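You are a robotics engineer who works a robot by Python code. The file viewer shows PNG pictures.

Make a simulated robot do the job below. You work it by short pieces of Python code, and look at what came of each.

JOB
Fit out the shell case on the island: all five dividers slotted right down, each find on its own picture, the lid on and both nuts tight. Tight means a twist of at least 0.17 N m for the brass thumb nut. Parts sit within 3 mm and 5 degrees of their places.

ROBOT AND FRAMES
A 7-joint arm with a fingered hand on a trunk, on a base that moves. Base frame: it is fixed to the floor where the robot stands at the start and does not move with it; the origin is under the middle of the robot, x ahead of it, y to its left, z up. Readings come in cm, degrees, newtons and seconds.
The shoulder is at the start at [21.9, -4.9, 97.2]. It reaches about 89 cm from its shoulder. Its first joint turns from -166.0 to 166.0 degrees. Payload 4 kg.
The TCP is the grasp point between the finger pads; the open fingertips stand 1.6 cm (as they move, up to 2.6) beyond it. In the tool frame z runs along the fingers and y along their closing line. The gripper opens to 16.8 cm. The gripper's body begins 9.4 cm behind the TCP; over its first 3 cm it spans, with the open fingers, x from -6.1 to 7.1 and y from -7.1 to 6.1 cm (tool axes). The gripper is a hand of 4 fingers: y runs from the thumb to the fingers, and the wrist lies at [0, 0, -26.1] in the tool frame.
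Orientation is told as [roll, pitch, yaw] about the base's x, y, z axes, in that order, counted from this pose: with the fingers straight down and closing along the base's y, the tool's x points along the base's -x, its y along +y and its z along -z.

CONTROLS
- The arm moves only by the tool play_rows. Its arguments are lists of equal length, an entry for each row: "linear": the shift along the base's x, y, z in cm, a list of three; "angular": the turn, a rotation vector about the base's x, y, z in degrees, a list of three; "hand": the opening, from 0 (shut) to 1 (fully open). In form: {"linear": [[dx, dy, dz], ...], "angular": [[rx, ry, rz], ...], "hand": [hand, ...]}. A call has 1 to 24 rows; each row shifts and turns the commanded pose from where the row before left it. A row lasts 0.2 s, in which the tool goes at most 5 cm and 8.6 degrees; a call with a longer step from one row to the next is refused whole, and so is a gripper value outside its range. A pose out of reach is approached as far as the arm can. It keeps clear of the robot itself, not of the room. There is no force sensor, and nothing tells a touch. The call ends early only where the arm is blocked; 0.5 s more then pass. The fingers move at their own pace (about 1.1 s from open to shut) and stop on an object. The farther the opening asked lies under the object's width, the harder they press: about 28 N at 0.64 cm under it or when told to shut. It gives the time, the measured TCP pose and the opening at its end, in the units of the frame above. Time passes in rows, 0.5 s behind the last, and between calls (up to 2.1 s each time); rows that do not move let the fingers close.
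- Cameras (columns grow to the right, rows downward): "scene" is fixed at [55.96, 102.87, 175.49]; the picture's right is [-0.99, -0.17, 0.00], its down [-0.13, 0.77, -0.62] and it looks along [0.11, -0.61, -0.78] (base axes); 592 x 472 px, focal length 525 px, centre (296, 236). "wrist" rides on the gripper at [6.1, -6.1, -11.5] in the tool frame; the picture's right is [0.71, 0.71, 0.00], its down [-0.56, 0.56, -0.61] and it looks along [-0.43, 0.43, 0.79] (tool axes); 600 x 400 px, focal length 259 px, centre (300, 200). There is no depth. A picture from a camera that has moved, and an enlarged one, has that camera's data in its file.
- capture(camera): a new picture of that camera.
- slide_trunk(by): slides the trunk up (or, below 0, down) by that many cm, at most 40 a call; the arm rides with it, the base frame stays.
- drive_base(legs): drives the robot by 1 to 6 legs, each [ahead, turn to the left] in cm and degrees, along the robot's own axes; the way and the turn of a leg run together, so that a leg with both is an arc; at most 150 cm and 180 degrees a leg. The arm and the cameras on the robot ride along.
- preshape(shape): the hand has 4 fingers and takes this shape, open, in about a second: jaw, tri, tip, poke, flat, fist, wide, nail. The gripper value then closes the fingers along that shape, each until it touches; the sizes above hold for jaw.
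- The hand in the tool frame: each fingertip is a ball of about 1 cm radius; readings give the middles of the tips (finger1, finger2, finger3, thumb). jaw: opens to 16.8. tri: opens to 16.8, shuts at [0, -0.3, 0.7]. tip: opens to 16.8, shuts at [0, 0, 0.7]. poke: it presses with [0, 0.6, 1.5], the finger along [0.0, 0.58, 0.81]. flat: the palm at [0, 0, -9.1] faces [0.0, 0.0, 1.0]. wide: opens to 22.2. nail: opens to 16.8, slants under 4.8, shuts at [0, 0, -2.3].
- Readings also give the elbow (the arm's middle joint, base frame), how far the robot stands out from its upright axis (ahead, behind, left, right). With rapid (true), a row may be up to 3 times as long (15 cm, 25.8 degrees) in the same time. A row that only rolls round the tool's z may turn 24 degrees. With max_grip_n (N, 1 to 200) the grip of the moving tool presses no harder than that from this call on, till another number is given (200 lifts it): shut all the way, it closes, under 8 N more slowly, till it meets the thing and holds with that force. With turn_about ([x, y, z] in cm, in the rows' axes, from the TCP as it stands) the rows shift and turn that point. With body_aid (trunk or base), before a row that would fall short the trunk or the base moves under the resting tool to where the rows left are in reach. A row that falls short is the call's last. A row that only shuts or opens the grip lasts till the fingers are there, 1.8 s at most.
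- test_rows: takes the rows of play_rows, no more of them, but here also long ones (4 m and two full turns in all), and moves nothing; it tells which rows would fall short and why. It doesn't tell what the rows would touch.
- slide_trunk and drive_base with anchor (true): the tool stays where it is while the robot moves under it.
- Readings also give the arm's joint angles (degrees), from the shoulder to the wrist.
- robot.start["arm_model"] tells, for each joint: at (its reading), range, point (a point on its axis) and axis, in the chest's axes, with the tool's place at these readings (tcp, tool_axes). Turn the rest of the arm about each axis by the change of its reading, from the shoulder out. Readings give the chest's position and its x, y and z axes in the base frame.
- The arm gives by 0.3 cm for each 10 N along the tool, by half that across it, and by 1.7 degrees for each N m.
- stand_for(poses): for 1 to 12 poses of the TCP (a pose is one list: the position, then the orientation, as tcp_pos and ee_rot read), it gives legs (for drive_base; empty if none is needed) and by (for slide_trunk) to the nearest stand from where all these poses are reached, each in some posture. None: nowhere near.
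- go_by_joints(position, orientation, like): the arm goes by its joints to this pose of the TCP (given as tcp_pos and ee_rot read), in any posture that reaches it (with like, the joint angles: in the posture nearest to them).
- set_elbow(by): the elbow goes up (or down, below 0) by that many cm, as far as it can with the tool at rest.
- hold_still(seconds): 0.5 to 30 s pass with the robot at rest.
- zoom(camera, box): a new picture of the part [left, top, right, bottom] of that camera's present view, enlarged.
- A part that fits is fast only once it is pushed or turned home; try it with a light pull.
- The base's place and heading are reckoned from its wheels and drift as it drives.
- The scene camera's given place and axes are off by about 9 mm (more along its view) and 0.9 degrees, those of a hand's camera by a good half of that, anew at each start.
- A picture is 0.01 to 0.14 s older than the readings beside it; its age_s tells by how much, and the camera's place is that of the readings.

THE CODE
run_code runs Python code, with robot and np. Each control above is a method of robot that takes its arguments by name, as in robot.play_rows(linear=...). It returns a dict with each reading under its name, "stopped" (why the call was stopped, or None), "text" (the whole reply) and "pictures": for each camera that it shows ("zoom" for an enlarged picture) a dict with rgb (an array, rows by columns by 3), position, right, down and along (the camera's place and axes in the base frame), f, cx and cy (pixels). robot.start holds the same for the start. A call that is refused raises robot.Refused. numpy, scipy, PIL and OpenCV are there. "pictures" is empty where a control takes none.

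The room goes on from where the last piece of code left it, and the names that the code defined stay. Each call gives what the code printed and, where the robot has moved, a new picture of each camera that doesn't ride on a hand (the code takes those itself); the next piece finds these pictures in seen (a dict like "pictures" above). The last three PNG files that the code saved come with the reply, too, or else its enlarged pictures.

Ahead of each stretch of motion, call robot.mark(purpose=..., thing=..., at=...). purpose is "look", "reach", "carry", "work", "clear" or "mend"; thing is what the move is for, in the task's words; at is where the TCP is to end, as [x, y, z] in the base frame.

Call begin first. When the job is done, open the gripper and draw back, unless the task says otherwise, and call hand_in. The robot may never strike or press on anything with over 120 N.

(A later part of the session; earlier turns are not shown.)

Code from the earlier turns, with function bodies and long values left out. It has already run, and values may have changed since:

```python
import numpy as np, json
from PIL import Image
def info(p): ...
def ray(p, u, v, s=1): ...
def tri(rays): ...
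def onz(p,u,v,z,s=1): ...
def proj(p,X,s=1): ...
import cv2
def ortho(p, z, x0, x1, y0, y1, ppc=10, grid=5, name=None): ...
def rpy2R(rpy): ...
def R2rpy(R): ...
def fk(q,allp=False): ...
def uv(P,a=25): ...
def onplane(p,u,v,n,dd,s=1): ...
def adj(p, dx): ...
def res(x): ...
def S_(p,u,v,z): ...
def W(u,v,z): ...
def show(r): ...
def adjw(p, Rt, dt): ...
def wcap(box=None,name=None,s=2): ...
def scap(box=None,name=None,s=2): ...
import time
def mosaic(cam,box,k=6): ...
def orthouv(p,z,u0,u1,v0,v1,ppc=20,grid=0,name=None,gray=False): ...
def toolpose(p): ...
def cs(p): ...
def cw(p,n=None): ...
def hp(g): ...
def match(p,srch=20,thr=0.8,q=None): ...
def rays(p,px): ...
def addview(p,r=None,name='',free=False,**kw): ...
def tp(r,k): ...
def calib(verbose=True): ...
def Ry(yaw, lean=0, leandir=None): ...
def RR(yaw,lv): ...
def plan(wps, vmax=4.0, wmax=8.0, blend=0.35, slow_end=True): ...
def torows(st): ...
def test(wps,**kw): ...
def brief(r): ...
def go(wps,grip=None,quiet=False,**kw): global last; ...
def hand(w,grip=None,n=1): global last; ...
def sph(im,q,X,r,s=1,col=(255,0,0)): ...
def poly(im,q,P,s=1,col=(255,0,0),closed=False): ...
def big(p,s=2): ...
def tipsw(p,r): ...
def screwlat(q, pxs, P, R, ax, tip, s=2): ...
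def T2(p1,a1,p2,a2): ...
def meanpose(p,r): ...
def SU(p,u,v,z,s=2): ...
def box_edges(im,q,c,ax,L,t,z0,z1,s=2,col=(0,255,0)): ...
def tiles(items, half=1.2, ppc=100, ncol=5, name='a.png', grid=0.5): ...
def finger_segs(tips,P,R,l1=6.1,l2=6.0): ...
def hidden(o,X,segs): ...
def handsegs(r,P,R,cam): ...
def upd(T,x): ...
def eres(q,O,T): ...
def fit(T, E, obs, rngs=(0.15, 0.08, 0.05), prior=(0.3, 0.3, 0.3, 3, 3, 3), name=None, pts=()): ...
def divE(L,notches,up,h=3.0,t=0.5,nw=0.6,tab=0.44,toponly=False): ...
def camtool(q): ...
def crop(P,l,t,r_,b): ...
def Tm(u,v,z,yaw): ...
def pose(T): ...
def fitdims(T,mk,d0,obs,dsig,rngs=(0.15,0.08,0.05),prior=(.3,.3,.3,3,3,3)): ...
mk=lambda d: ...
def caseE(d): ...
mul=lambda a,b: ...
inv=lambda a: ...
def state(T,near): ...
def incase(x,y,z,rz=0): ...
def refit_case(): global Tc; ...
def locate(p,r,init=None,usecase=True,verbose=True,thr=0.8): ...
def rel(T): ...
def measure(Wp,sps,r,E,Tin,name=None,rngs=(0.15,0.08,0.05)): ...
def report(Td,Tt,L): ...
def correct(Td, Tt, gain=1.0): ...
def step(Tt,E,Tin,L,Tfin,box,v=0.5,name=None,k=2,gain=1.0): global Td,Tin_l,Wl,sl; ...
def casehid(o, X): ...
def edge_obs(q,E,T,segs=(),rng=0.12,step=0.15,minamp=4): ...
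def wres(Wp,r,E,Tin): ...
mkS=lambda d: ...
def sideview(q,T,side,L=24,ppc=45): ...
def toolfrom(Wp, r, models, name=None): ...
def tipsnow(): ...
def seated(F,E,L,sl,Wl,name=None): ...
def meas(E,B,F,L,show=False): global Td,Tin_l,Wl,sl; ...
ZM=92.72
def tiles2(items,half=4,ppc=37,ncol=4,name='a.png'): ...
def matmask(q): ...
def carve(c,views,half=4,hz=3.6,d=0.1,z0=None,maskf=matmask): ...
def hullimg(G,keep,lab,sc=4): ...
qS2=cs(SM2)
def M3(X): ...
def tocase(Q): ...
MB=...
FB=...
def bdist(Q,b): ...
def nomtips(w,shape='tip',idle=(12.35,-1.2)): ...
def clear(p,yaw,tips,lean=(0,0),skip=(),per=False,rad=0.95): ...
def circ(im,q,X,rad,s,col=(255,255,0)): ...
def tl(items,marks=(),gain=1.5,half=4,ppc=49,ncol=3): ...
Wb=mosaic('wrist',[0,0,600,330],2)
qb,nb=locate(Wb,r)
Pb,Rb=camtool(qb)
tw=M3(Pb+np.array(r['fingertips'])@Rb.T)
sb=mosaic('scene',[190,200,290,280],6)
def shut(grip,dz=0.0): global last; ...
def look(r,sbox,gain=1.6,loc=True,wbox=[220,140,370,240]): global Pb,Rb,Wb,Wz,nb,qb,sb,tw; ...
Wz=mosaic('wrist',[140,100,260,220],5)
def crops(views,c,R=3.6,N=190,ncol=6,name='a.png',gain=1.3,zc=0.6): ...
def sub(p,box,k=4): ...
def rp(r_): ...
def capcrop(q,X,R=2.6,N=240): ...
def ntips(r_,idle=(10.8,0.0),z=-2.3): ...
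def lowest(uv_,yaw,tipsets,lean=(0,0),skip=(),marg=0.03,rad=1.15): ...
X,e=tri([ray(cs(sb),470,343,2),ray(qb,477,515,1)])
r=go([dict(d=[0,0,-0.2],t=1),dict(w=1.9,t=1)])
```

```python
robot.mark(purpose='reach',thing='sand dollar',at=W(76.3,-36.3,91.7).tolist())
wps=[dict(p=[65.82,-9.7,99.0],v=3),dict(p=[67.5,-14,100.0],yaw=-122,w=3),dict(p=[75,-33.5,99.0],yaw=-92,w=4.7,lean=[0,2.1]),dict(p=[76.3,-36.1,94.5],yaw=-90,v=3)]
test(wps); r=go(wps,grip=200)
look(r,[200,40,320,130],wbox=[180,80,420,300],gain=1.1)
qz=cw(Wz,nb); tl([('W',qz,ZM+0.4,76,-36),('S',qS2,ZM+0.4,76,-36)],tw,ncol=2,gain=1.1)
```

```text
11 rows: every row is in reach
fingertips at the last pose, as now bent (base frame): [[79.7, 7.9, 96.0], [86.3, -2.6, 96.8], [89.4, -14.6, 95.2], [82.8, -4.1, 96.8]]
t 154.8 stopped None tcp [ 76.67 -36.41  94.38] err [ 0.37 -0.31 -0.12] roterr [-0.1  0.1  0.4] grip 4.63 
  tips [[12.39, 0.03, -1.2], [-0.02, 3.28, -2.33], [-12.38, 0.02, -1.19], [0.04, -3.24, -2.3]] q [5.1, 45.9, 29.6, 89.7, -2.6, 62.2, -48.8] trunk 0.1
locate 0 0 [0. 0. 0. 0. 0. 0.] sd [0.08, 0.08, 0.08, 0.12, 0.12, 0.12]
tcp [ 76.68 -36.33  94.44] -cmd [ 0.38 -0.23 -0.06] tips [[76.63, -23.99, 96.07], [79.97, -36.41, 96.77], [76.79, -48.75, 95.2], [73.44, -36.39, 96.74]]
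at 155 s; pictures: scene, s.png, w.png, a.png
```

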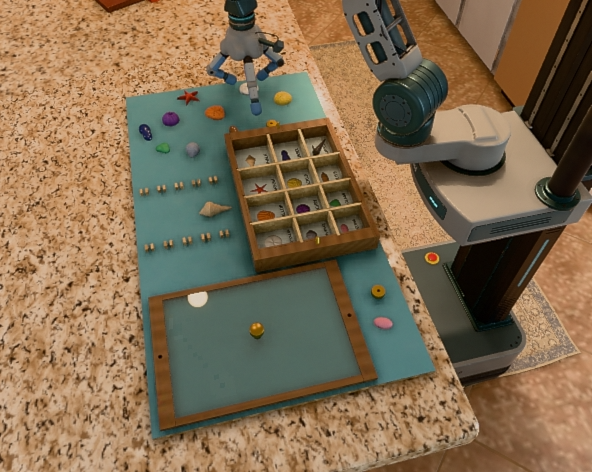

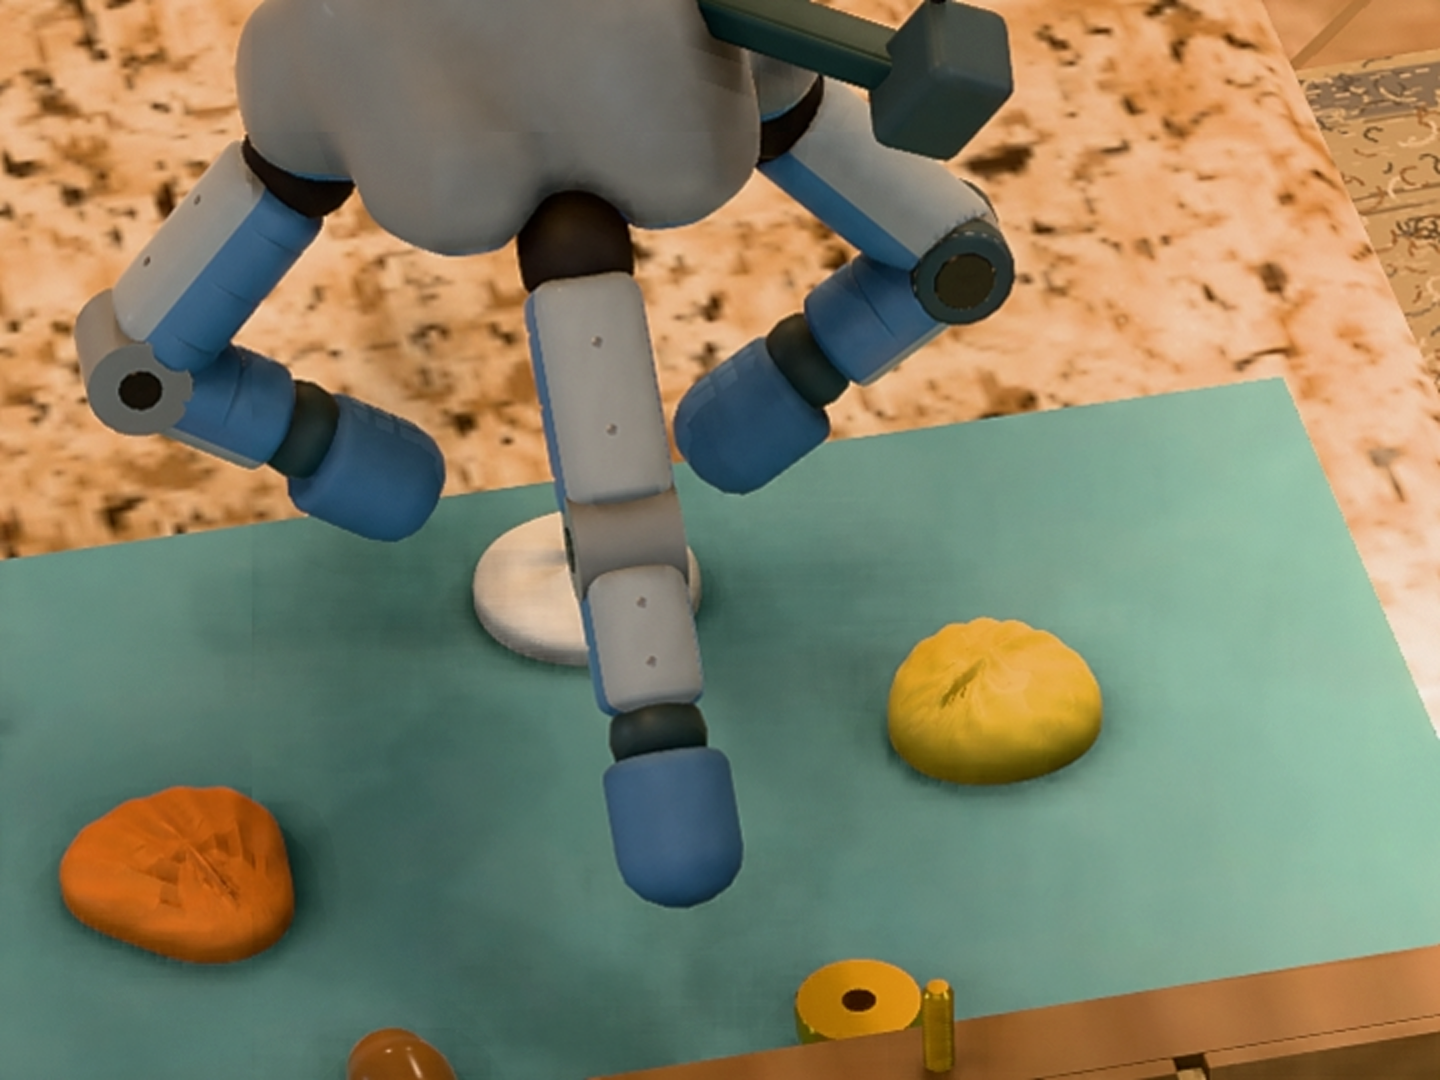

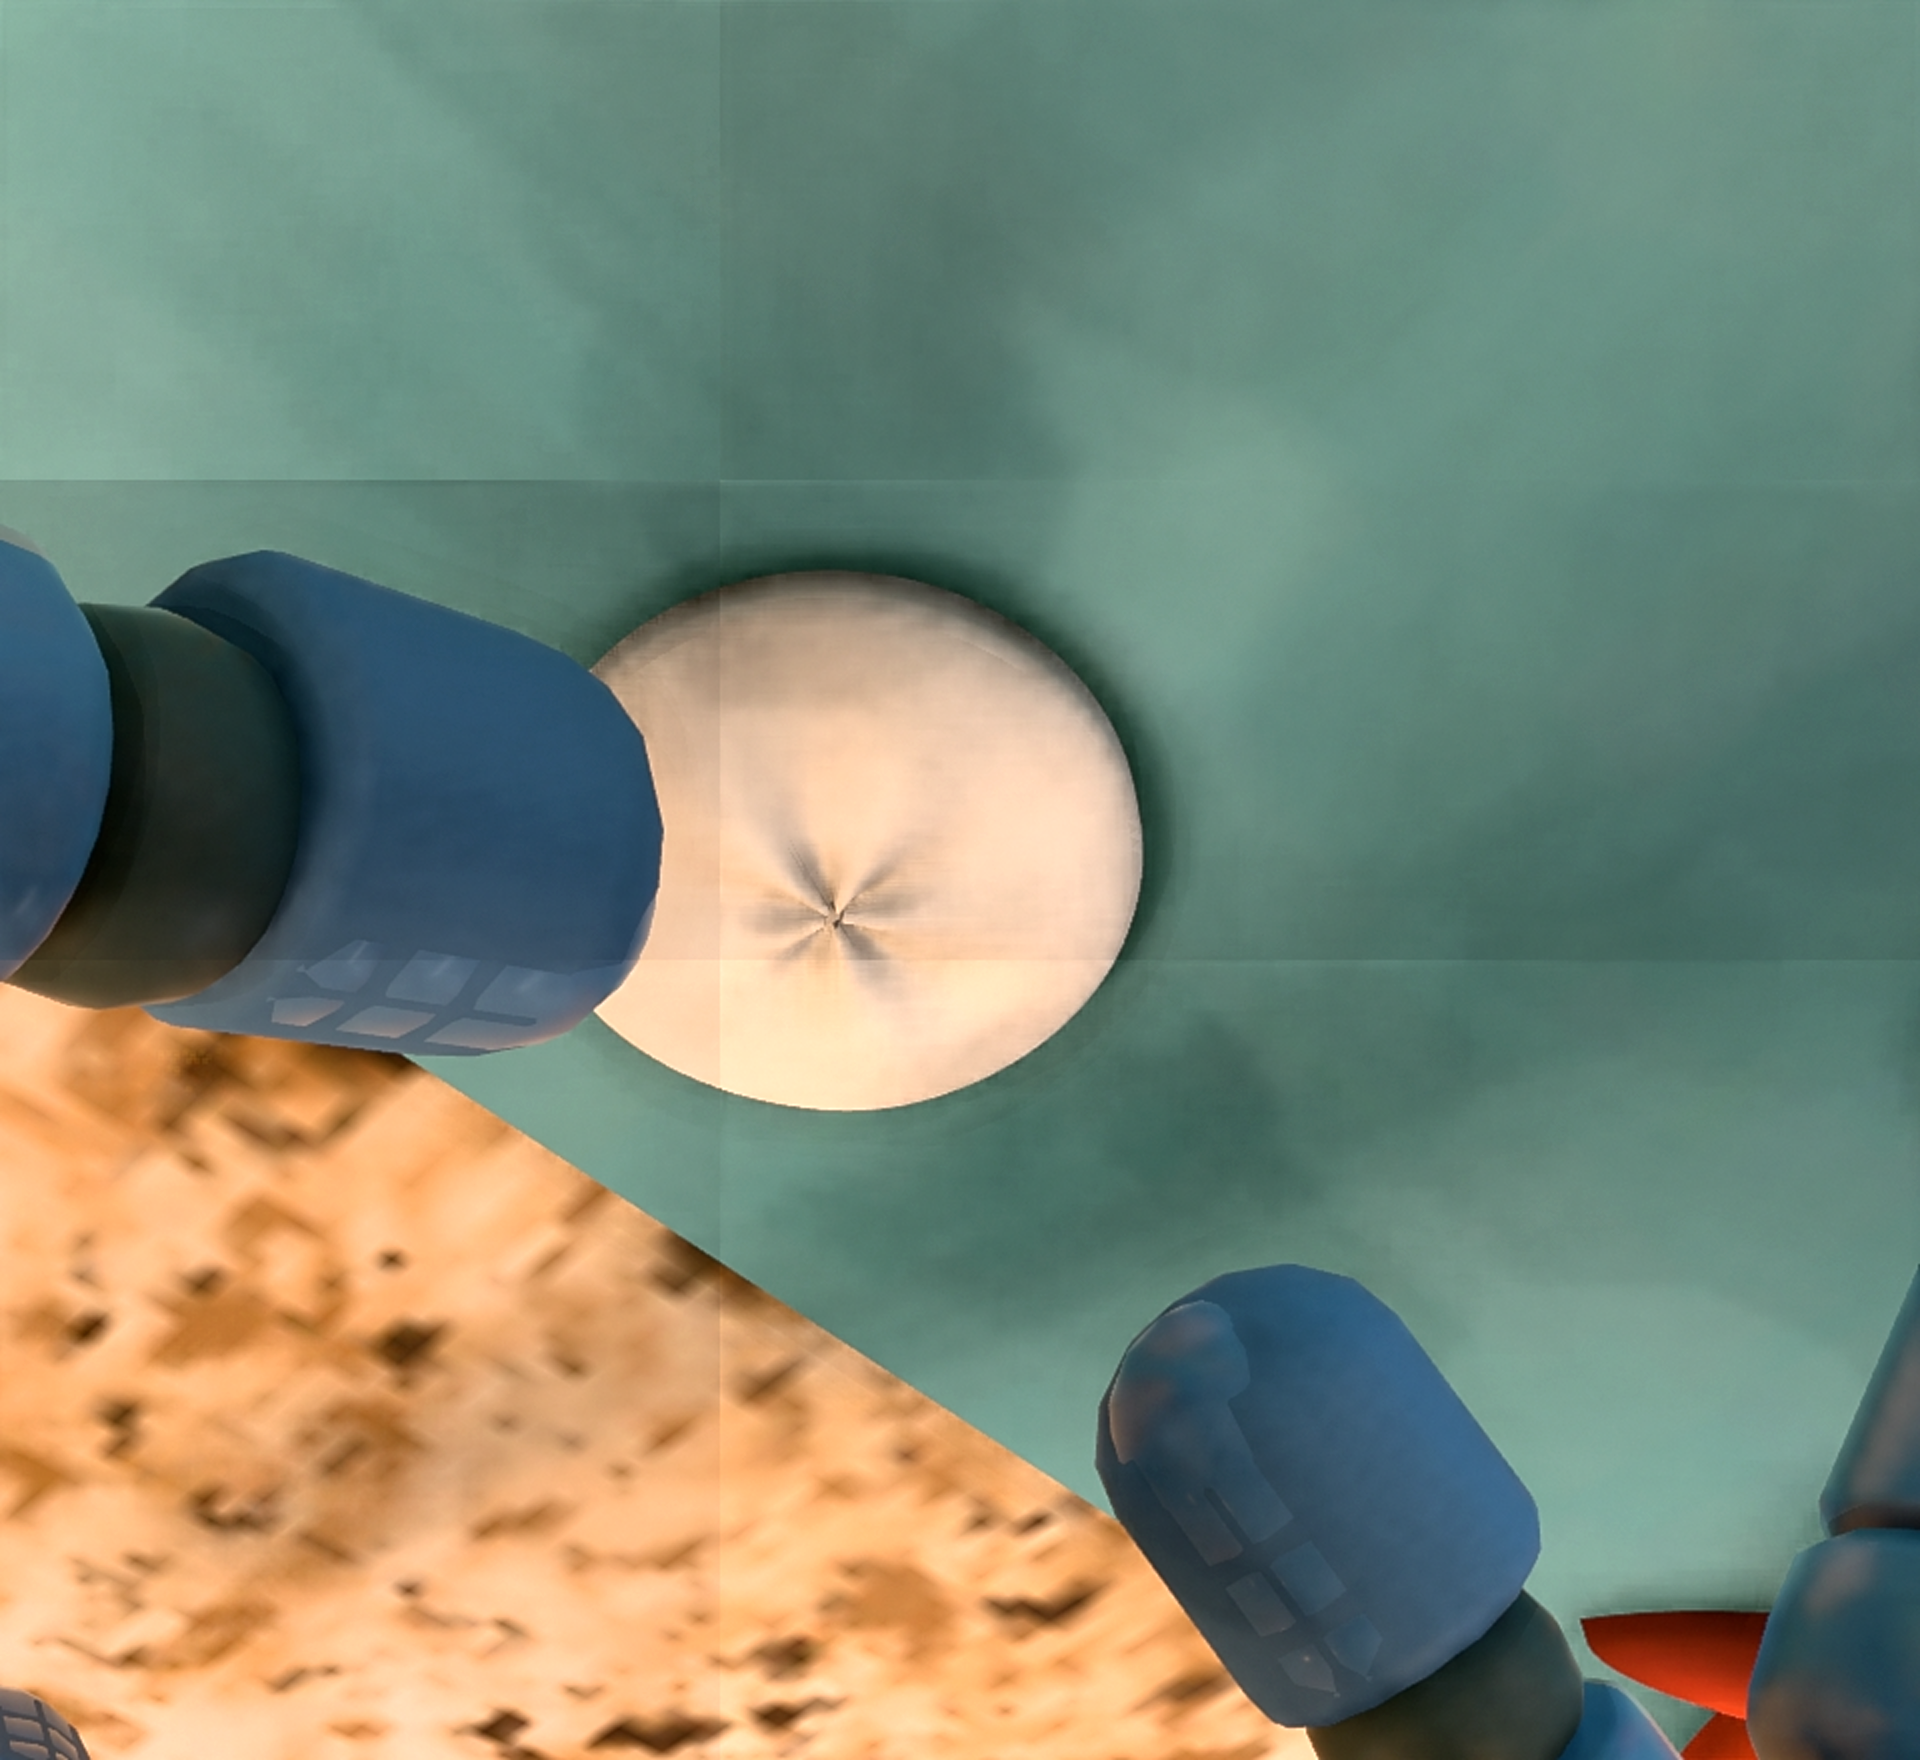

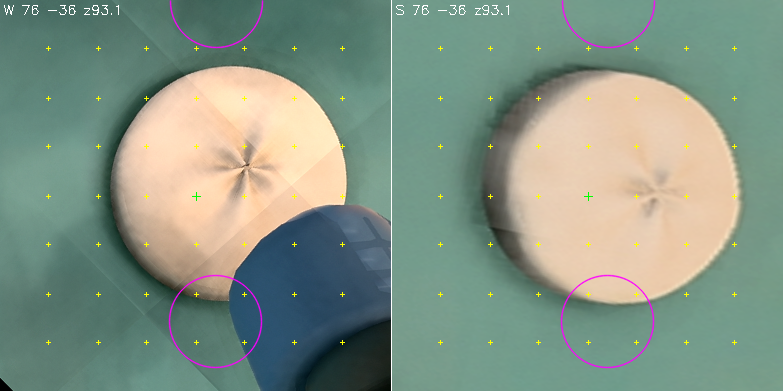

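```python
r=go([dict(p=[76.05,-36.42,93.2],v=1.3),dict(p=[76.05,-36.42,92.2],v=1.0),dict(p=[76.05,-36.42,91.6],v=0.6)])
def look2(r,c,z=0.4,loc=False,wbox=[210,150,390,290],sbox=None,gain=1.1,half=4):
    global qz
    look(r,sbox,gain=gain,loc=loc,wbox=None)
    global Wz
    Wz=mosaic('wrist',wbox,4); qz=cw(Wz,nb)
    tl([('W',qz,ZM+z,c[0],c[1])],tw,ncol=1,gain=gain,half=half,ppc=int(280/half))
    a_=np.array(Image.open('a.png')); b_=np.clip(Wz['rgb']*gain,0,255).astype(np.uint8); b_=cv2.resize(b_,(int(b_.shape[1]*a_.shape[0]/b_.shape[0]),a_.shape[0]))
    Image.fromarray(np.hstack([a_,b_])).save('a.png')
look2(r,(76,-37))
```

```text
t 156.2 stopped None tcp [ 76.15 -36.8   91.81] err [ 0.1  -0.38  0.21] roterr [-0.   0.1  0.3] grip 4.63 
  tips [[12.53, -0.01, -1.38], [-0.02, 3.28, -2.33], [-12.55, 0.01, -1.48], [0.04, -3.24, -2.3]] q [5.4, 46.5, 32.1, 91.6, -2.5, 58.0, -49.7] trunk 0.1
tcp [ 76.26 -36.79  91.77] -cmd [ 0.21 -0.37  0.17] tips [[76.19, -24.32, 93.62], [79.54, -36.88, 94.1], [76.34, -49.38, 92.77], [73.02, -36.85, 94.07]]
at 156 s; pictures: scene, a.png
```

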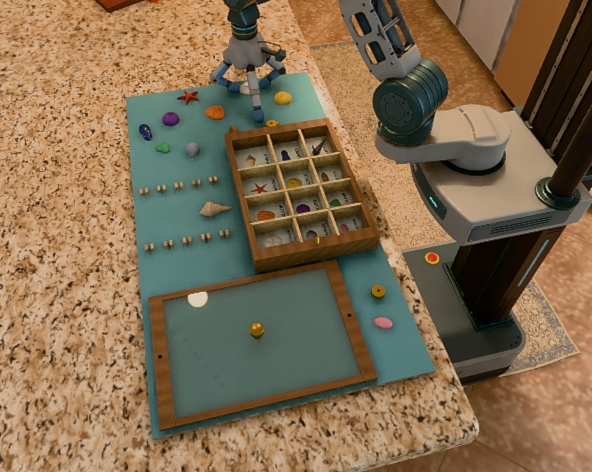

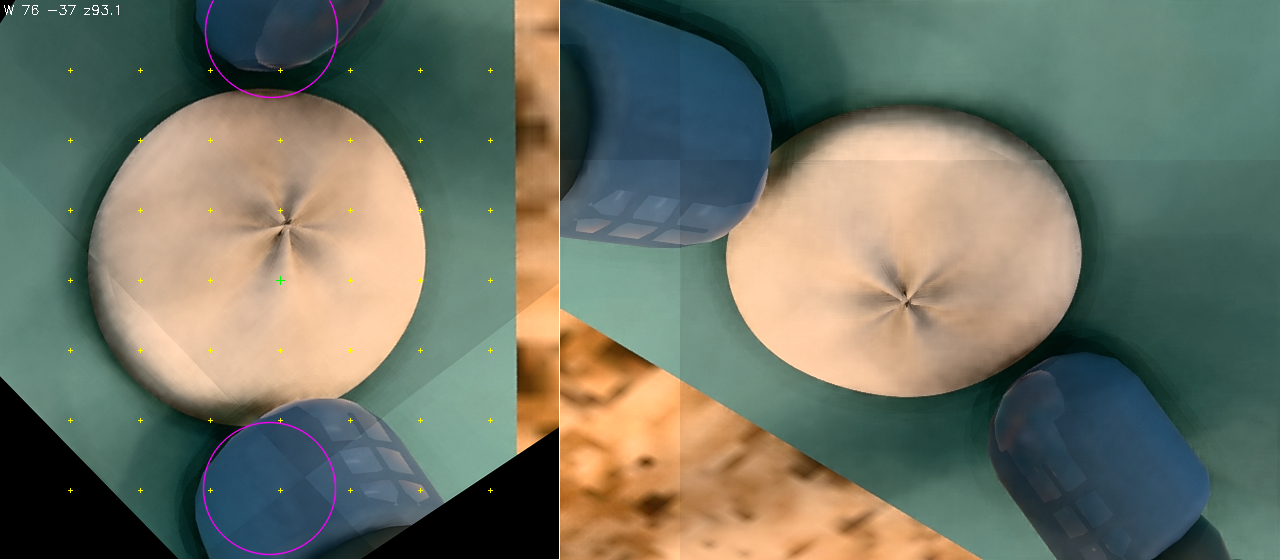

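```python
go([dict(d=[0,0.2,-0.12],t=1)],quiet=True)
r=hand(0,grip=5,n=4)
Wz0=mosaic('wrist',[210,150,390,290],4)
robot.mark(purpose='carry',thing='sand dollar',at=W(79.8,12.1,95.3).tolist())
r=go([dict(d=[0,0,2.2],v=0.8)])
def cmp(box=[210,150,390,290],gain=1.1):
    global Wz
    Wz=mosaic('wrist',box,4); Image.fromarray(np.clip(np.hstack([Wz0['rgb'],Wz['rgb']])*gain,0,255).astype(np.uint8)).save('a.png')
cmp()
```

```text
t 158.4 stopped None tcp [ 76.29 -36.71  91.95] err [ 0.24 -0.49  0.47] roterr [ 0.   -0.2   0.29] grip 3.57 
  tips [[12.38, 0.03, -1.27], [0.04, 2.81, -2.31], [-12.45, -0.02, -1.31], [-0.07, -2.76, -2.26]] q [5.2, 46.7, 31.8, 91.9, -2.6, 57.8, -49.6] trunk 0.1
t 160.4 stopped None tcp [ 76.19 -36.36  93.76] err [ 0.14 -0.14  0.08] roterr [-0.1 -0.   0.4] grip 3.57 
  tips [[10.51, -0.01, 0.16], [0.04, 2.81, -2.31], [-10.17, -0.02, 0.33], [-0.07, -2.76, -2.26]] q [5.2, 46.3, 29.4, 91.6, -2.5, 60.5, -49.4] trunk 0.1
at 160 s; pictures: scene, a.png
```

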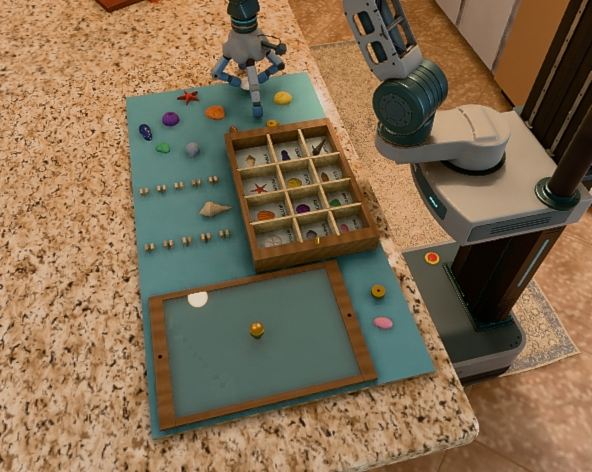

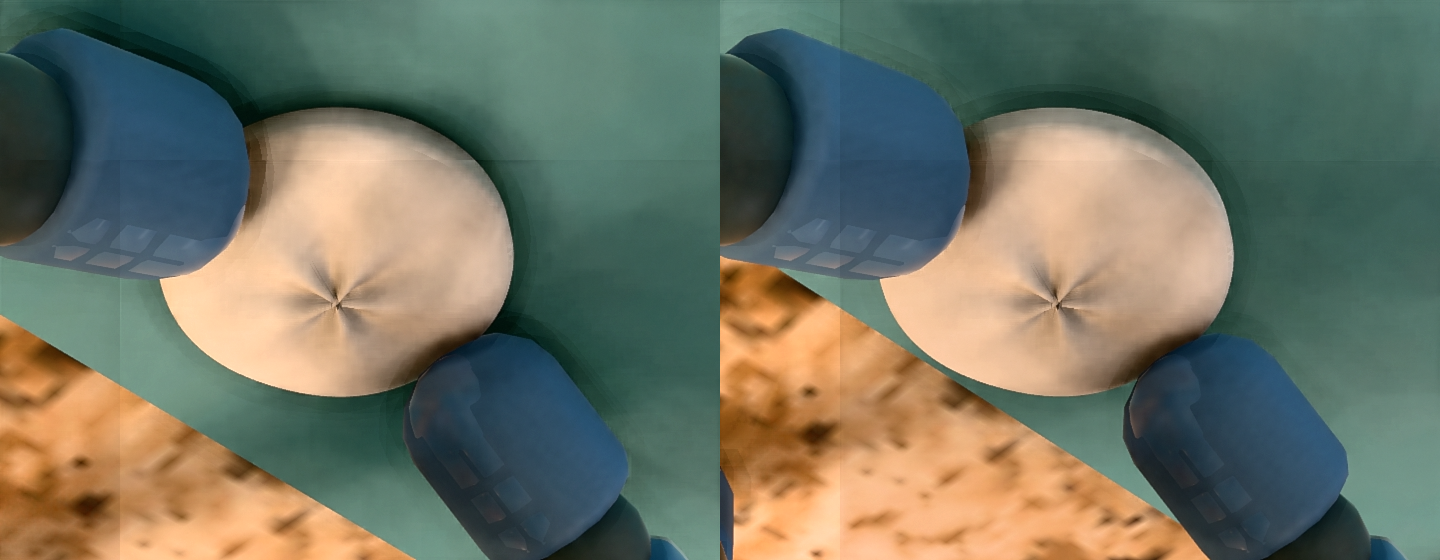

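```python
FB.pop('dollar',None); FB['auger_in']=(62.6,66.9,-13.5,-8.6,94.7)
def search(cs_,yaws,TS,zb,top=8,pen=lambda c,y:0):
    out=[]
    for y in yaws:
        for c in cs_:
            z_=lowest(c,y,TS,rad=1.15); out.append((z_+zb-93.53+pen(c,y),z_,y,c))
    out.sort(key=lambda o:o[0])
    for s_,z_,y,c in out[:top]: print('yaw',y,c,'z %.2f drop %.2f score %.2f'%(z_,z_+zb-93.53,s_),clear([*c,z_],y,TS[0],per=True,rad=1.15),clear([*c,z_],y,TS[1],rad=1.15))
def nailsets(r_,ro):
    t=r_['fingertips']; rr=(t[1][1]-t[3][1])/2
    return [ntips(rr,((t[0][0]-t[2][0])/2,(t[0][2]+t[2][2])/2)),ntips(ro,(12.35,-1.2)),ntips((rr+ro)/2,(11.4,-.5))]
t0=time.time()
search([(80.0,12.0),(80.3,12.0)],range(-150,-29,6),nailsets(r,3.1),0.82); print(time.time()-t0)
```

```text
yaw -138 (80.0, 12.0) z 95.25 drop 2.54 score 2.54 [('lid', 0.4), ('S9', 0.25), ('floor', 0.32), ('wall+v', 0.18)] 0.05
yaw -138 (80.3, 12.0) z 95.25 drop 2.54 score 2.54 [('lid', 0.4), ('S9', 0.25), ('floor', 0.32), ('wall+v', 0.18)] 0.05
yaw -144 (80.0, 12.0) z 95.41 drop 2.70 score 2.70 [('lid', 0.71), ('S9', 0.29), ('floor', 0.48), ('wall+v', 0.19)] 0.04
yaw -144 (80.3, 12.0) z 95.41 drop 2.70 score 2.70 [('lid', 0.71), ('S9', 0.29), ('floor', 0.48), ('wall+v', 0.19)] 0.05
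yaw -48 (80.0, 12.0) z 95.50 drop 2.79 score 2.79 [('wall+v', 0.25), ('wall+v', 0.54), ('wall+u', 0.18), ('S9', 0.59)] 0.19
yaw -48 (80.3, 12.0) z 95.50 drop 2.79 score 2.79 [('wall+v', 0.25), ('wall+u', 0.52), ('wall+u', 0.46), ('S9', 0.58)] 0.19
yaw -150 (80.3, 12.0) z 96.00 drop 3.29 score 3.29 [('lid', 1.67), ('S9', 0.79), ('S9', 0.31), ('wall+v', 0.61)] 0.05
yaw -132 (80.0, 12.0) z 96.12 drop 3.41 score 3.41 [('wall+u', 0.99), ('S9', 1.1), ('L3', 0.73), ('wall+v', 1.0)] 0.05
12.182765007019043
at 160 s; pictures: none, as the robot has not moved
```

```python
wps=[dict(p=[76.3,-35,98.0],v=3),dict(p=[77,-28,100.6],yaw=-98,lean=[0,1.5]),dict(p=[79.8,9,100.4],yaw=-135,lean=[0,0],v=4.5),dict(p=[80.2,12.2,98.3],yaw=-138,v=2.5)]
test(wps); r=go(wps)
look(r,None,wbox=None); Image.fromarray(Wb['rgb']).save('w.png')
print(clear(M3(Pb)*[1,1,0]+[0,0,95.3],-138,r['fingertips'],per=True,rad=1.15))
```

```text
15 rows: every row is in reach
fingertips at the last pose, as now bent (base frame): [[73.4, 52.1, 98.2], [71.6, 41.4, 100.6], [64.8, 33.3, 98.0], [66.6, 43.7, 100.6]]
t 164.4 stopped None tcp [80.36 12.   98.27] err [ 0.16 -0.2  -0.03] roterr [-0.07 -0.07  0.1 ] grip 3.57 
  tips [[10.22, 0.05, 0.27], [0.04, 2.81, -2.31], [-10.17, -0.02, 0.33], [-0.07, -2.76, -2.26]] q [-46.4, 42.0, 13.4, 106.0, 0.3, 60.6, 52.2] trunk 0.1
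locate 24 178 [-0.02  0.08 -0.01  0.08  0.03  0.07] sd [0.005, 0.008, 0.013, 0.033, 0.011, 0.01]
tcp [80.3  12.07 98.17] -cmd [ 0.1  -0.13 -0.13] tips [[87.9, 18.9, 97.89], [82.22, 10.02, 100.49], [72.75, 5.25, 97.85], [78.39, 14.07, 100.43]]
[('lid', 0.43), ('S9', 0.34), ('floor', 0.29), ('wall+v', 0.19)]
at 164 s; pictures: scene, w.png
```

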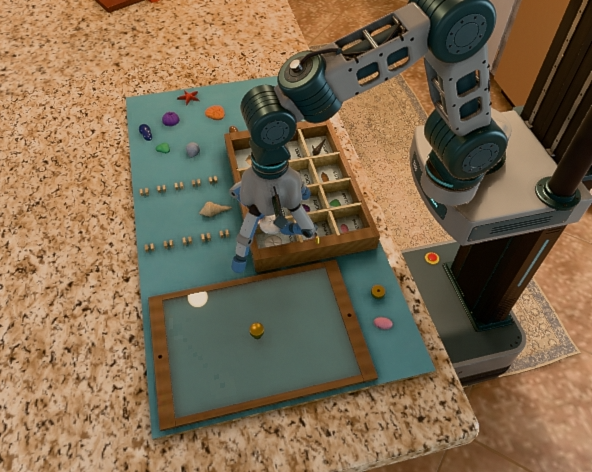

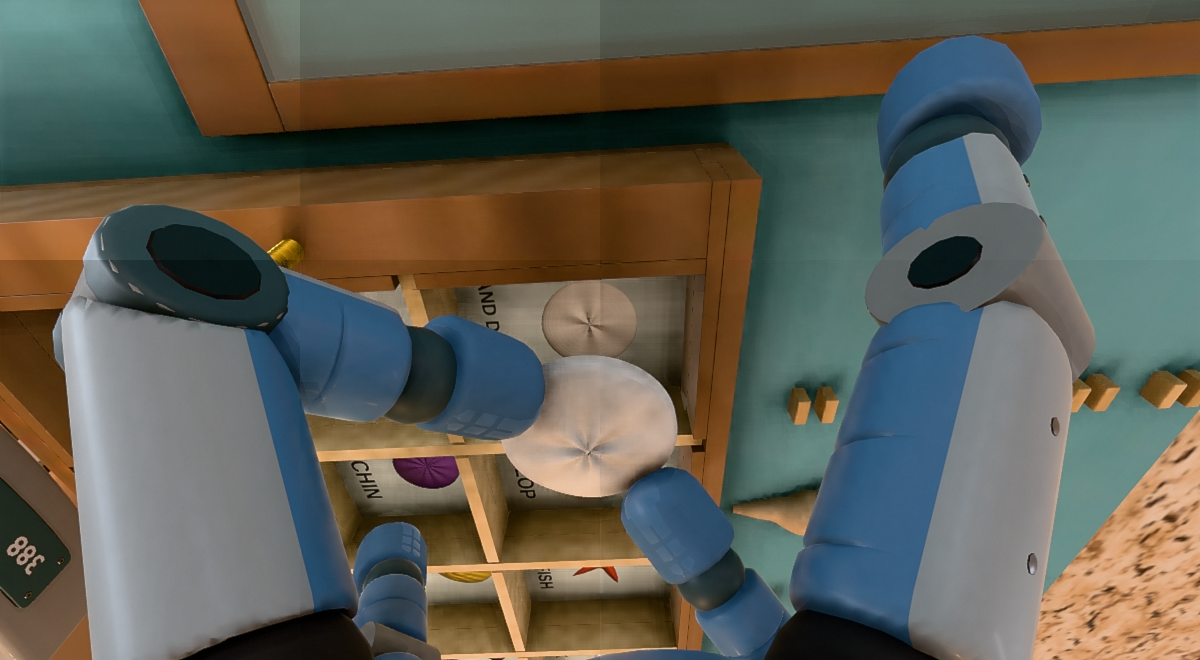

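```python
def release(p,w,thing,c,yaw=None,lean=None,z=94.0):
    global r
    kw={} if yaw is None else dict(yaw=yaw)
    if lean is not None: kw['lean']=lean
    r=go([dict(p=[p[0],p[1],p[2]+0.8],v=1.8,**kw),dict(p=p,v=0.8)])
    robot.mark(purpose='clear',thing=thing,at=W(p[0],p[1],99.5).tolist())
    r=go([dict(w=w,t=1)])
    look(r,None,wbox=None); tl([('W',qb,z,c[0],c[1])],ncol=1,half=5,ppc=45,gain=1.1)
    a_=np.array(Image.open('a.png')); b_=cv2.resize(Wb['rgb'],(818,450)); Image.fromarray(np.hstack([a_,b_])).save('a.png')
release([80.2,12.15,95.35],4.4,'sand dollar',(80,12))
```

```text
t 165.6 stopped None tcp [80.11 11.8  95.3 ] err [-0.09 -0.35 -0.05] roterr [-0.07 -0.07  0.2 ] grip 3.57 
  tips [[10.22, 0.05, 0.27], [0.04, 2.81, -2.31], [-10.17, -0.02, 0.33], [-0.07, -2.76, -2.26]] q [-46.5, 42.4, 15.9, 108.9, 0.3, 55.2, 52.0] trunk 0.1
t 167.1 stopped None tcp [80.12 11.79 95.33] err [-0.08 -0.36 -0.02] roterr [-0.07 -0.07  0.1 ] grip 4.4 
  tips [[12.33, -0.05, -1.11], [0.02, 3.17, -2.36], [-12.25, -0.07, -1.21], [0.04, -3.13, -2.29]] q [-46.5, 42.4, 15.9, 108.9, 0.3, 55.2, 52.0] trunk 0.1
locate 6 115 [ 0.03 -0.14 -0.13 -0.04  0.01 -0.01] sd [0.009, 0.011, 0.021, 0.056, 0.024, 0.022]
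tcp [80.2  11.91 95.26] -cmd [ 0.   -0.24 -0.09] tips [[89.3, 20.24, 96.35], [82.35, 9.59, 97.62], [71.09, 3.73, 96.49], [78.13, 14.27, 97.54]]
at 167 s; pictures: scene, a.png
```

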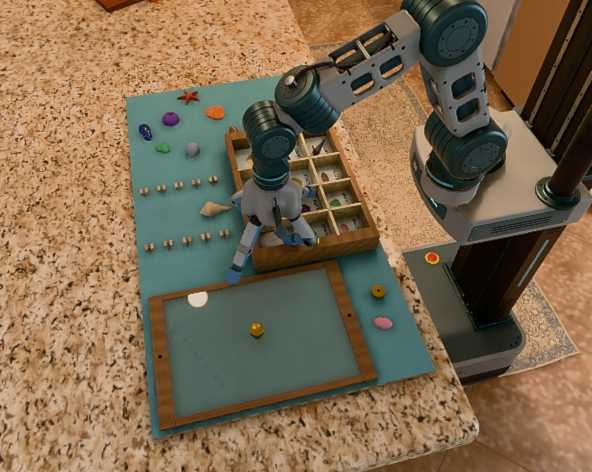

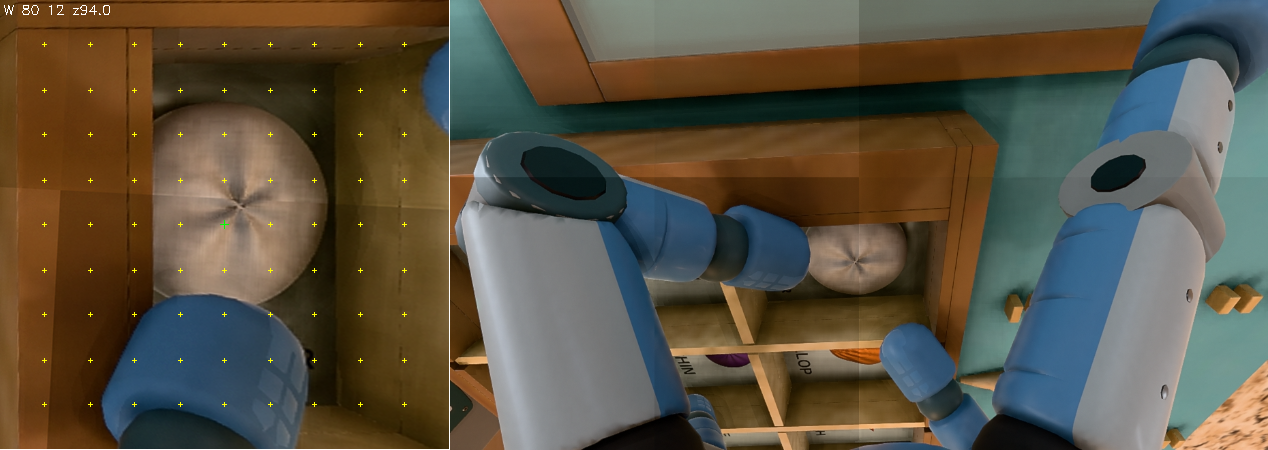

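```python
FB['dollar_in']=(78,82.8,9.7,14.4,94.6)
SF=mosaic('scene',[100,50,460,400],3); qF=cs(SF)
a_=orthouv(qF,91.81,48,112,-48,52,ppc=12,grid=5,name='a.png')
def tcpfor(c,yaw,lean,zt=-2.3): return M3(W(*c)-RR(yaw,np.array(lean,float))@[0,0,zt])
MB['mat']=(60.5,105.8,-40.55,44.5,92.72); MB['granite']=(57.3,200,-100,60,91.81)
for yaw in (-32,-36,-40):
    ln=6.9*np.array([np.cos(np.radians(yaw)),np.sin(np.radians(yaw))]); p=tcpfor([65.35,33.25,93.95],yaw,ln)
    print(yaw,p,clear(p,yaw,ntips(2.25,(12.45,-1.35)),ln,skip=('coquina','mat'),per=True,rad=1.15))
```

```text
-32 [65.58 33.1  91.67] [('granite', 0.76), ('granite', 0.99), ('lid', -0.1), ('nutA', 0.08)]
-36 [65.57 33.09 91.67] [('granite', 0.36), ('granite', 0.99), ('lid', -0.1), ('nutA', 0.26)]
-40 [65.56 33.07 91.67] [('granite', -0.09), ('granite', 0.99), ('lid', -0.1), ('nutA', 0.47)]
at 167 s; pictures: a.png
```

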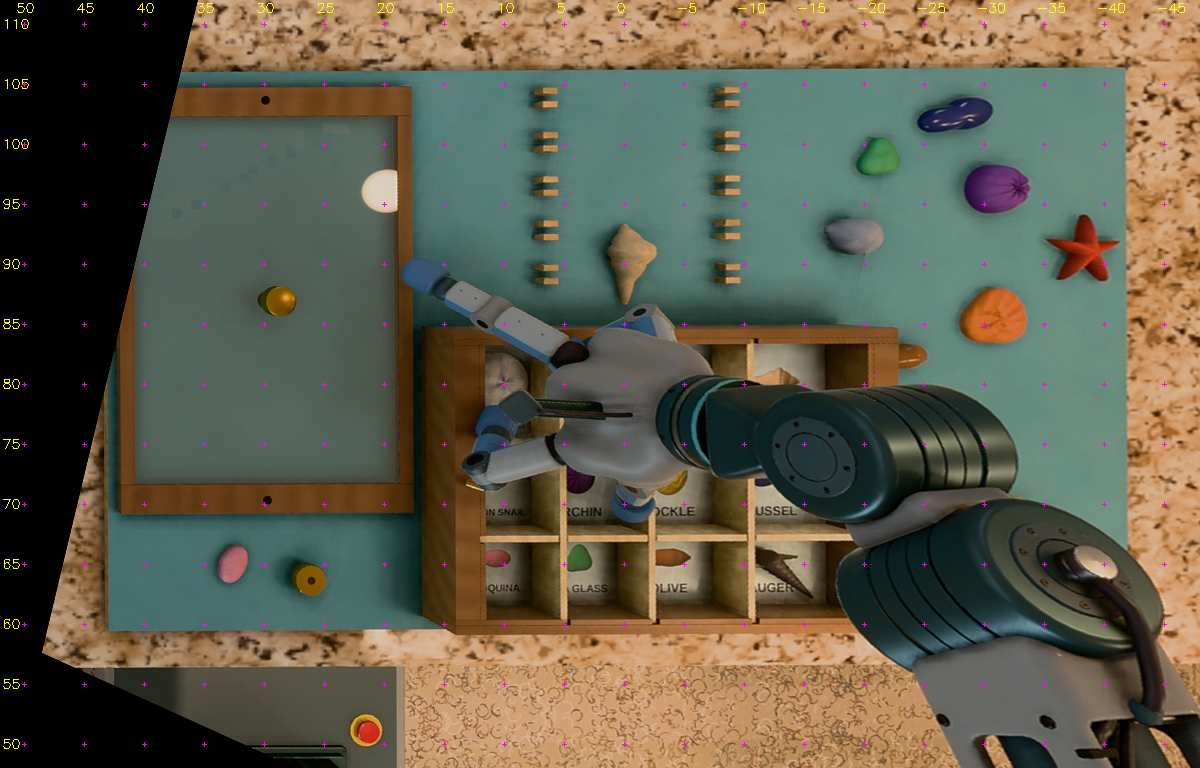

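```python
MB['granite']=(56.4,200,-100,52,91.81); MB['mat']=(59.9,106.0,-40.55,43.6,92.72); MB['lid']=(69.7,104.6,18.8,42.7,93.45)
nutc=np.array([64.3,27.6]); 
def nutclear(p,yaw,ln,tips,nc=nutc):
    segs=finger_segs(tips,W(*p),RR(yaw,np.array(ln))); Q=M3(np.linspace(segs[7][1],segs[7][0],30)); Q=np.vstack([Q,M3(np.linspace(segs[3][1],segs[3][0],30))])
    dr=np.maximum(np.linalg.norm(Q[:,:2]-nc,axis=1)-1.2,0); dz=np.maximum(Q[:,2]-94.1,0); return np.hypot(dr,dz).min()-1.25
for yaw in (-24,-27,-30,-33,-36):
  for sh in (0,0.25):
    e=np.array([np.cos(np.radians(yaw)),np.sin(np.radians(yaw))]); best=None
    for l in np.arange(3,9,0.25):
        for zm in np.arange(93.9,94.7,0.05):
            ln=l*e; p=tcpfor([*(np.array([65.35,33.25])-sh*e),zm],yaw,ln); c=clear(p,yaw,ntips(2.15,(12.4,-1.25)),ln,skip=('coquina','nutA'),per=True,rad=0.97)
            if c[0][1]>-0.05 and c[2][1]>0.05:
                if best is None or zm<best[0]: best=(zm,l,p,c,nutclear(p,yaw,ln,ntips(2.15)))
                break
    print(yaw,sh,'mid %.2f lean %.2f'%(best[0]-ZM,best[1]),best[2],'nut %.2f'%best[4])
```

```text
-24 0 mid 1.18 lean 7.50 [65.62 33.13 91.62] nut -0.04
-24 0.25 mid 1.18 lean 7.50 [65.4  33.23 91.62] nut 0.09
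-27 0 mid 1.18 lean 7.50 [65.62 33.11 91.62] nut 0.08
-27 0.25 mid 1.18 lean 7.50 [65.39 33.23 91.62] nut 0.24
-30 0 mid 1.18 lean 7.50 [65.61 33.1  91.62] nut 0.23
-30 0.25 mid 1.18 lean 7.50 [65.39 33.22 91.62] nut 0.41
-33 0 mid 1.33 lean 7.00 [65.59 33.1  91.77] nut 0.47
-33 0.25 mid 1.18 lean 7.50 [65.39 33.22 91.62] nut 0.59
-36 0 mid 1.63 lean 5.50 [65.53 33.12 92.06] nut 0.79
-36 0.25 mid 1.48 lean 6.25 [65.35 33.25 91.91] nut 0.91
at 167 s; pictures: none, as the robot has not moved
```

```python
yaw=-28; e=np.array([np.cos(np.radians(yaw)),np.sin(np.radians(yaw))]); ln=7.3*e
p=tcpfor([65.25,33.3,93.97],yaw,ln); print(p)
robot.mark(purpose='reach',thing='coquina',at=W(*p).tolist())
wps=[dict(p=[80.2,12.2,99.2],v=3),dict(p=[78,15.5,100.2],yaw=-122,w=3.8),dict(p=[66.5,31.8,99.2],yaw=-34,w=2.5,lean=ln*0.9),dict(p=[p[0],p[1]+0.2,94.6],yaw=yaw,lean=ln,v=3)]
test(wps); r=go(wps,grip=200)
look2(r,(65,32),wbox=[180,80,420,300],half=5)
```

```text
[65.51 33.16 91.69]
17 rows: every row is in reach
fingertips at the last pose, as now bent (base frame): [[34.9, 57.3, 94.1], [47.1, 59.5, 96.9], [59.2, 55.3, 97.4], [46.6, 53.1, 96.9]]
t 171.1 stopped None tcp [65.49 33.26 94.54] err [-0.02 -0.1  -0.06] roterr [ 0.13 -0.18  0.23] grip 2.5 
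  tips [[12.38, -0.05, -1.29], [-0.05, 2.28, -2.33], [-12.42, 0.03, -1.23], [-0.02, -2.21, -2.32]] q [-62.8, 14.9, 9.2, 120.5, 10.7, 48.0, -22.1] trunk 0.1
tcp [65.5  33.34 94.52] -cmd [-0.01 -0.02 -0.08] tips [[54.46, 39.1, 94.21], [66.34, 35.47, 96.84], [76.27, 27.7, 97.33], [64.22, 31.51, 96.82]]
at 171 s; pictures: scene, a.png
```

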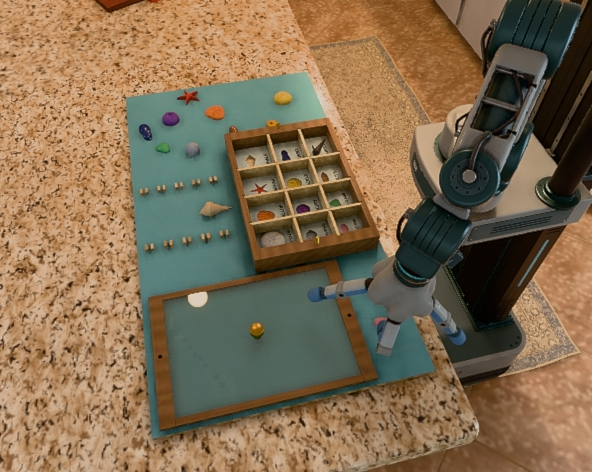

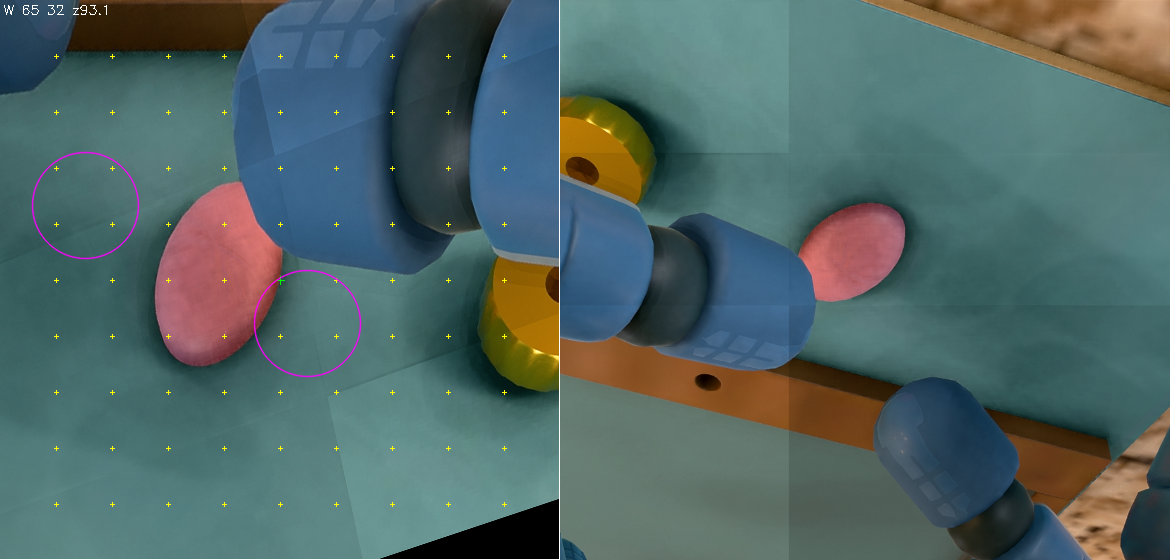

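```python
r=go([dict(p=[65.3,33.0,92.6],v=1.5),dict(p=[65.3,33.0,91.78],v=0.8)])
look2(r,(65,32),half=5)
Image.open('a.png').save('b.png')
r=hand(0,grip=5,n=4)
Wz0=mosaic('wrist',[210,150,390,290],4)
robot.mark(purpose='carry',thing='coquina',at=W(65.6,12.1,95).tolist())
r=go([dict(d=[0,0,2.2],v=0.8)])
cmp()
```

```text
t 172.1 stopped None tcp [65.38 32.83 91.62] err [ 0.08 -0.17 -0.16] roterr [ 0.09 -0.05  0.11] grip 2.5 
  tips [[12.38, -0.05, -1.29], [-0.05, 2.28, -2.33], [-12.42, 0.03, -1.23], [-0.02, -2.21, -2.32]] q [-62.6, 15.1, 11.9, 123.7, 9.7, 42.1, -20.9] trunk 0.1
tcp [65.18 32.7  91.71] -cmd [-0.12 -0.3  -0.07] tips [[54.15, 38.47, 91.38], [66.02, 34.83, 94.03], [75.94, 27.05, 94.54], [63.89, 30.87, 94.01]]
t 173.8 stopped None tcp [65.23 32.81 91.95] err [-0.07 -0.19  0.17] roterr [-0.1  -0.4   0.11] grip 0.96 
  tips [[11.93, 0.01, -0.88], [0.01, 1.58, -2.29], [-11.96, -0.02, -0.88], [-0.09, -1.41, -2.27]] q [-62.8, 15.0, 11.6, 123.8, 10.1, 42.1, -21.0] trunk 0.1
t 175.1 stopped None tcp [65.18 32.77 94.  ] err [-0.12 -0.23  0.02] roterr [ 0.09 -0.05  0.21] grip 1.0 
  tips [[11.09, 0.03, -0.19], [0.04, 1.55, -2.31], [-10.2, -0.03, 0.15], [-0.09, -1.41, -2.27]] q [-64.3, 17.4, 8.9, 121.9, 10.3, 46.7, -22.6] trunk 0.1
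at 175 s; pictures: scene, b.png, a.png
```

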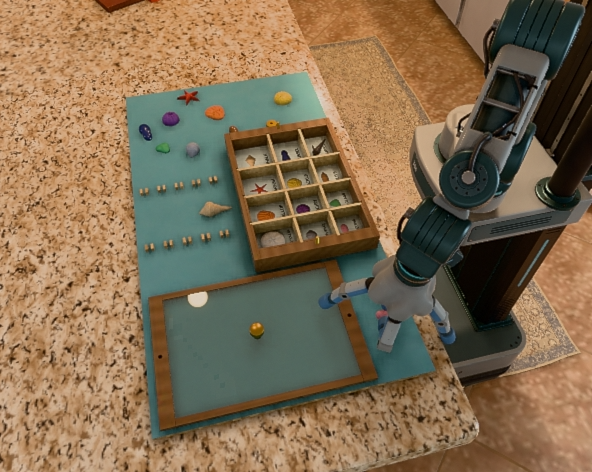

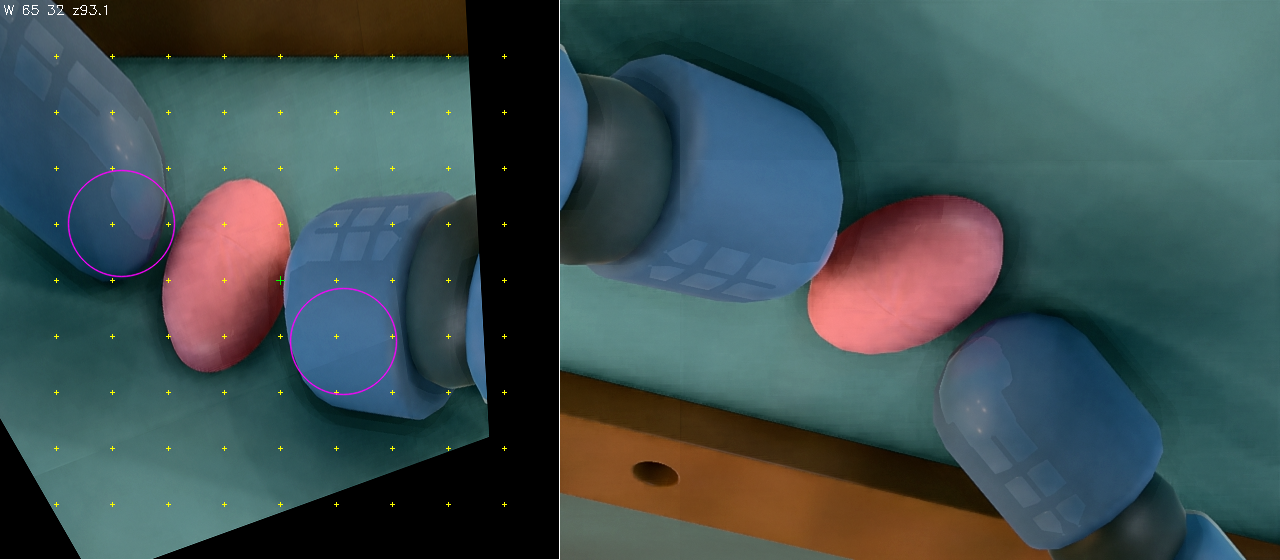

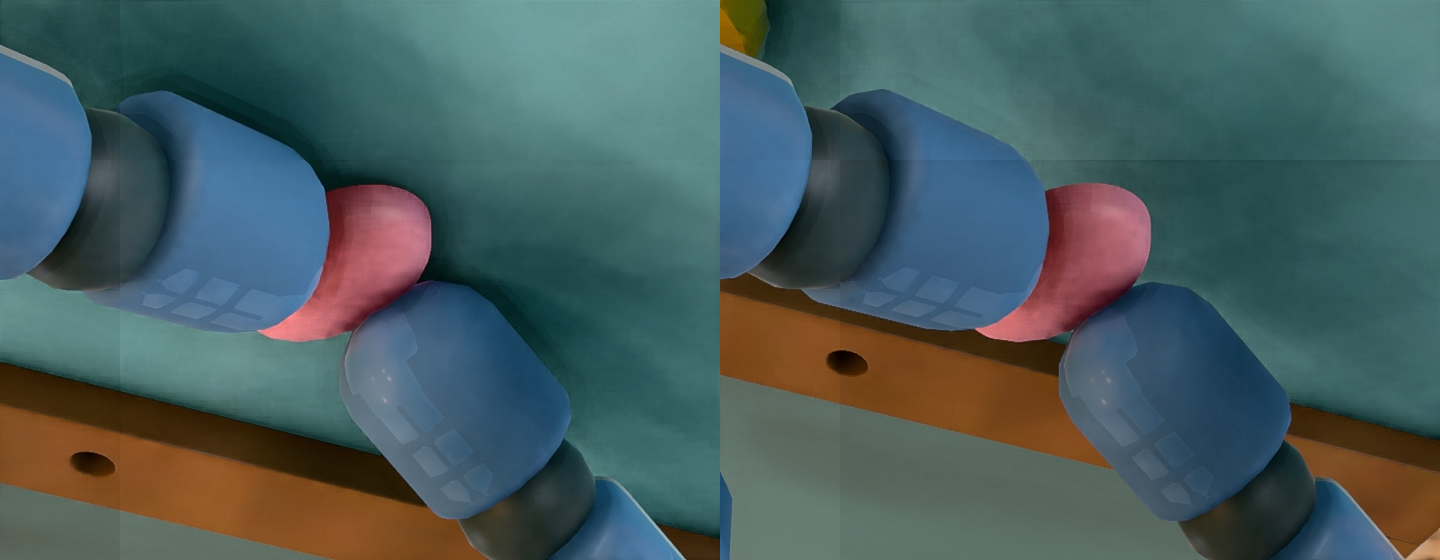

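```python
FB.pop('coquina',None)
search([(65.3,12.0),(65.8,12.0)],list(range(36,91,6)),nailsets(r,1.9),0.8)
```

```text
yaw 48 (65.3, 12.0) z 94.72 drop 1.99 score 1.99 [('wall-u', 0.68), ('wall-u', 0.17), ('lid', 0.14), ('L-5', 0.27)] 0.06
yaw 54 (65.3, 12.0) z 94.84 drop 2.11 score 2.11 [('wall-u', 0.04), ('wall-u', 0.17), ('lid', 0.26), ('L-5', 0.29)] 0.06
yaw 48 (65.8, 12.0) z 94.94 drop 2.21 score 2.21 [('wall-u', 0.3), ('wall+v', 0.44), ('wall+v', 0.28), ('L-5', 0.2)] 0.06
yaw 42 (65.3, 12.0) z 95.94 drop 3.21 score 3.21 [('wall-u', 1.8), ('wall+v', 1.18), ('wall+v', 0.04), ('S9', 1.37)] 1.04
yaw 42 (65.8, 12.0) z 95.94 drop 3.21 score 3.21 [('wall-u', 1.35), ('wall+v', 1.18), ('wall+v', 0.04), ('L-5', 1.13)] 0.98
yaw 54 (65.8, 12.0) z 96.16 drop 3.43 score 3.43 [('wall-u', 0.04), ('wall-u', 1.56), ('wall+v', 1.37), ('L-5', 1.2)] 1.05
yaw 60 (65.3, 12.0) z 97.25 drop 4.52 score 4.52 [('wall-u', 0.03), ('wall-u', 2.24), ('wall+v', 2.38), ('L-5', 2.36)] 1.43
yaw 78 (65.3, 12.0) z 97.59 drop 4.86 score 4.86 [('S2', 0.04), ('wall-u', 2.46), ('wall+v', 3.53), ('L-5', 2.6)] 1.01
at 175 s; pictures: none, as the robot has not moved
```

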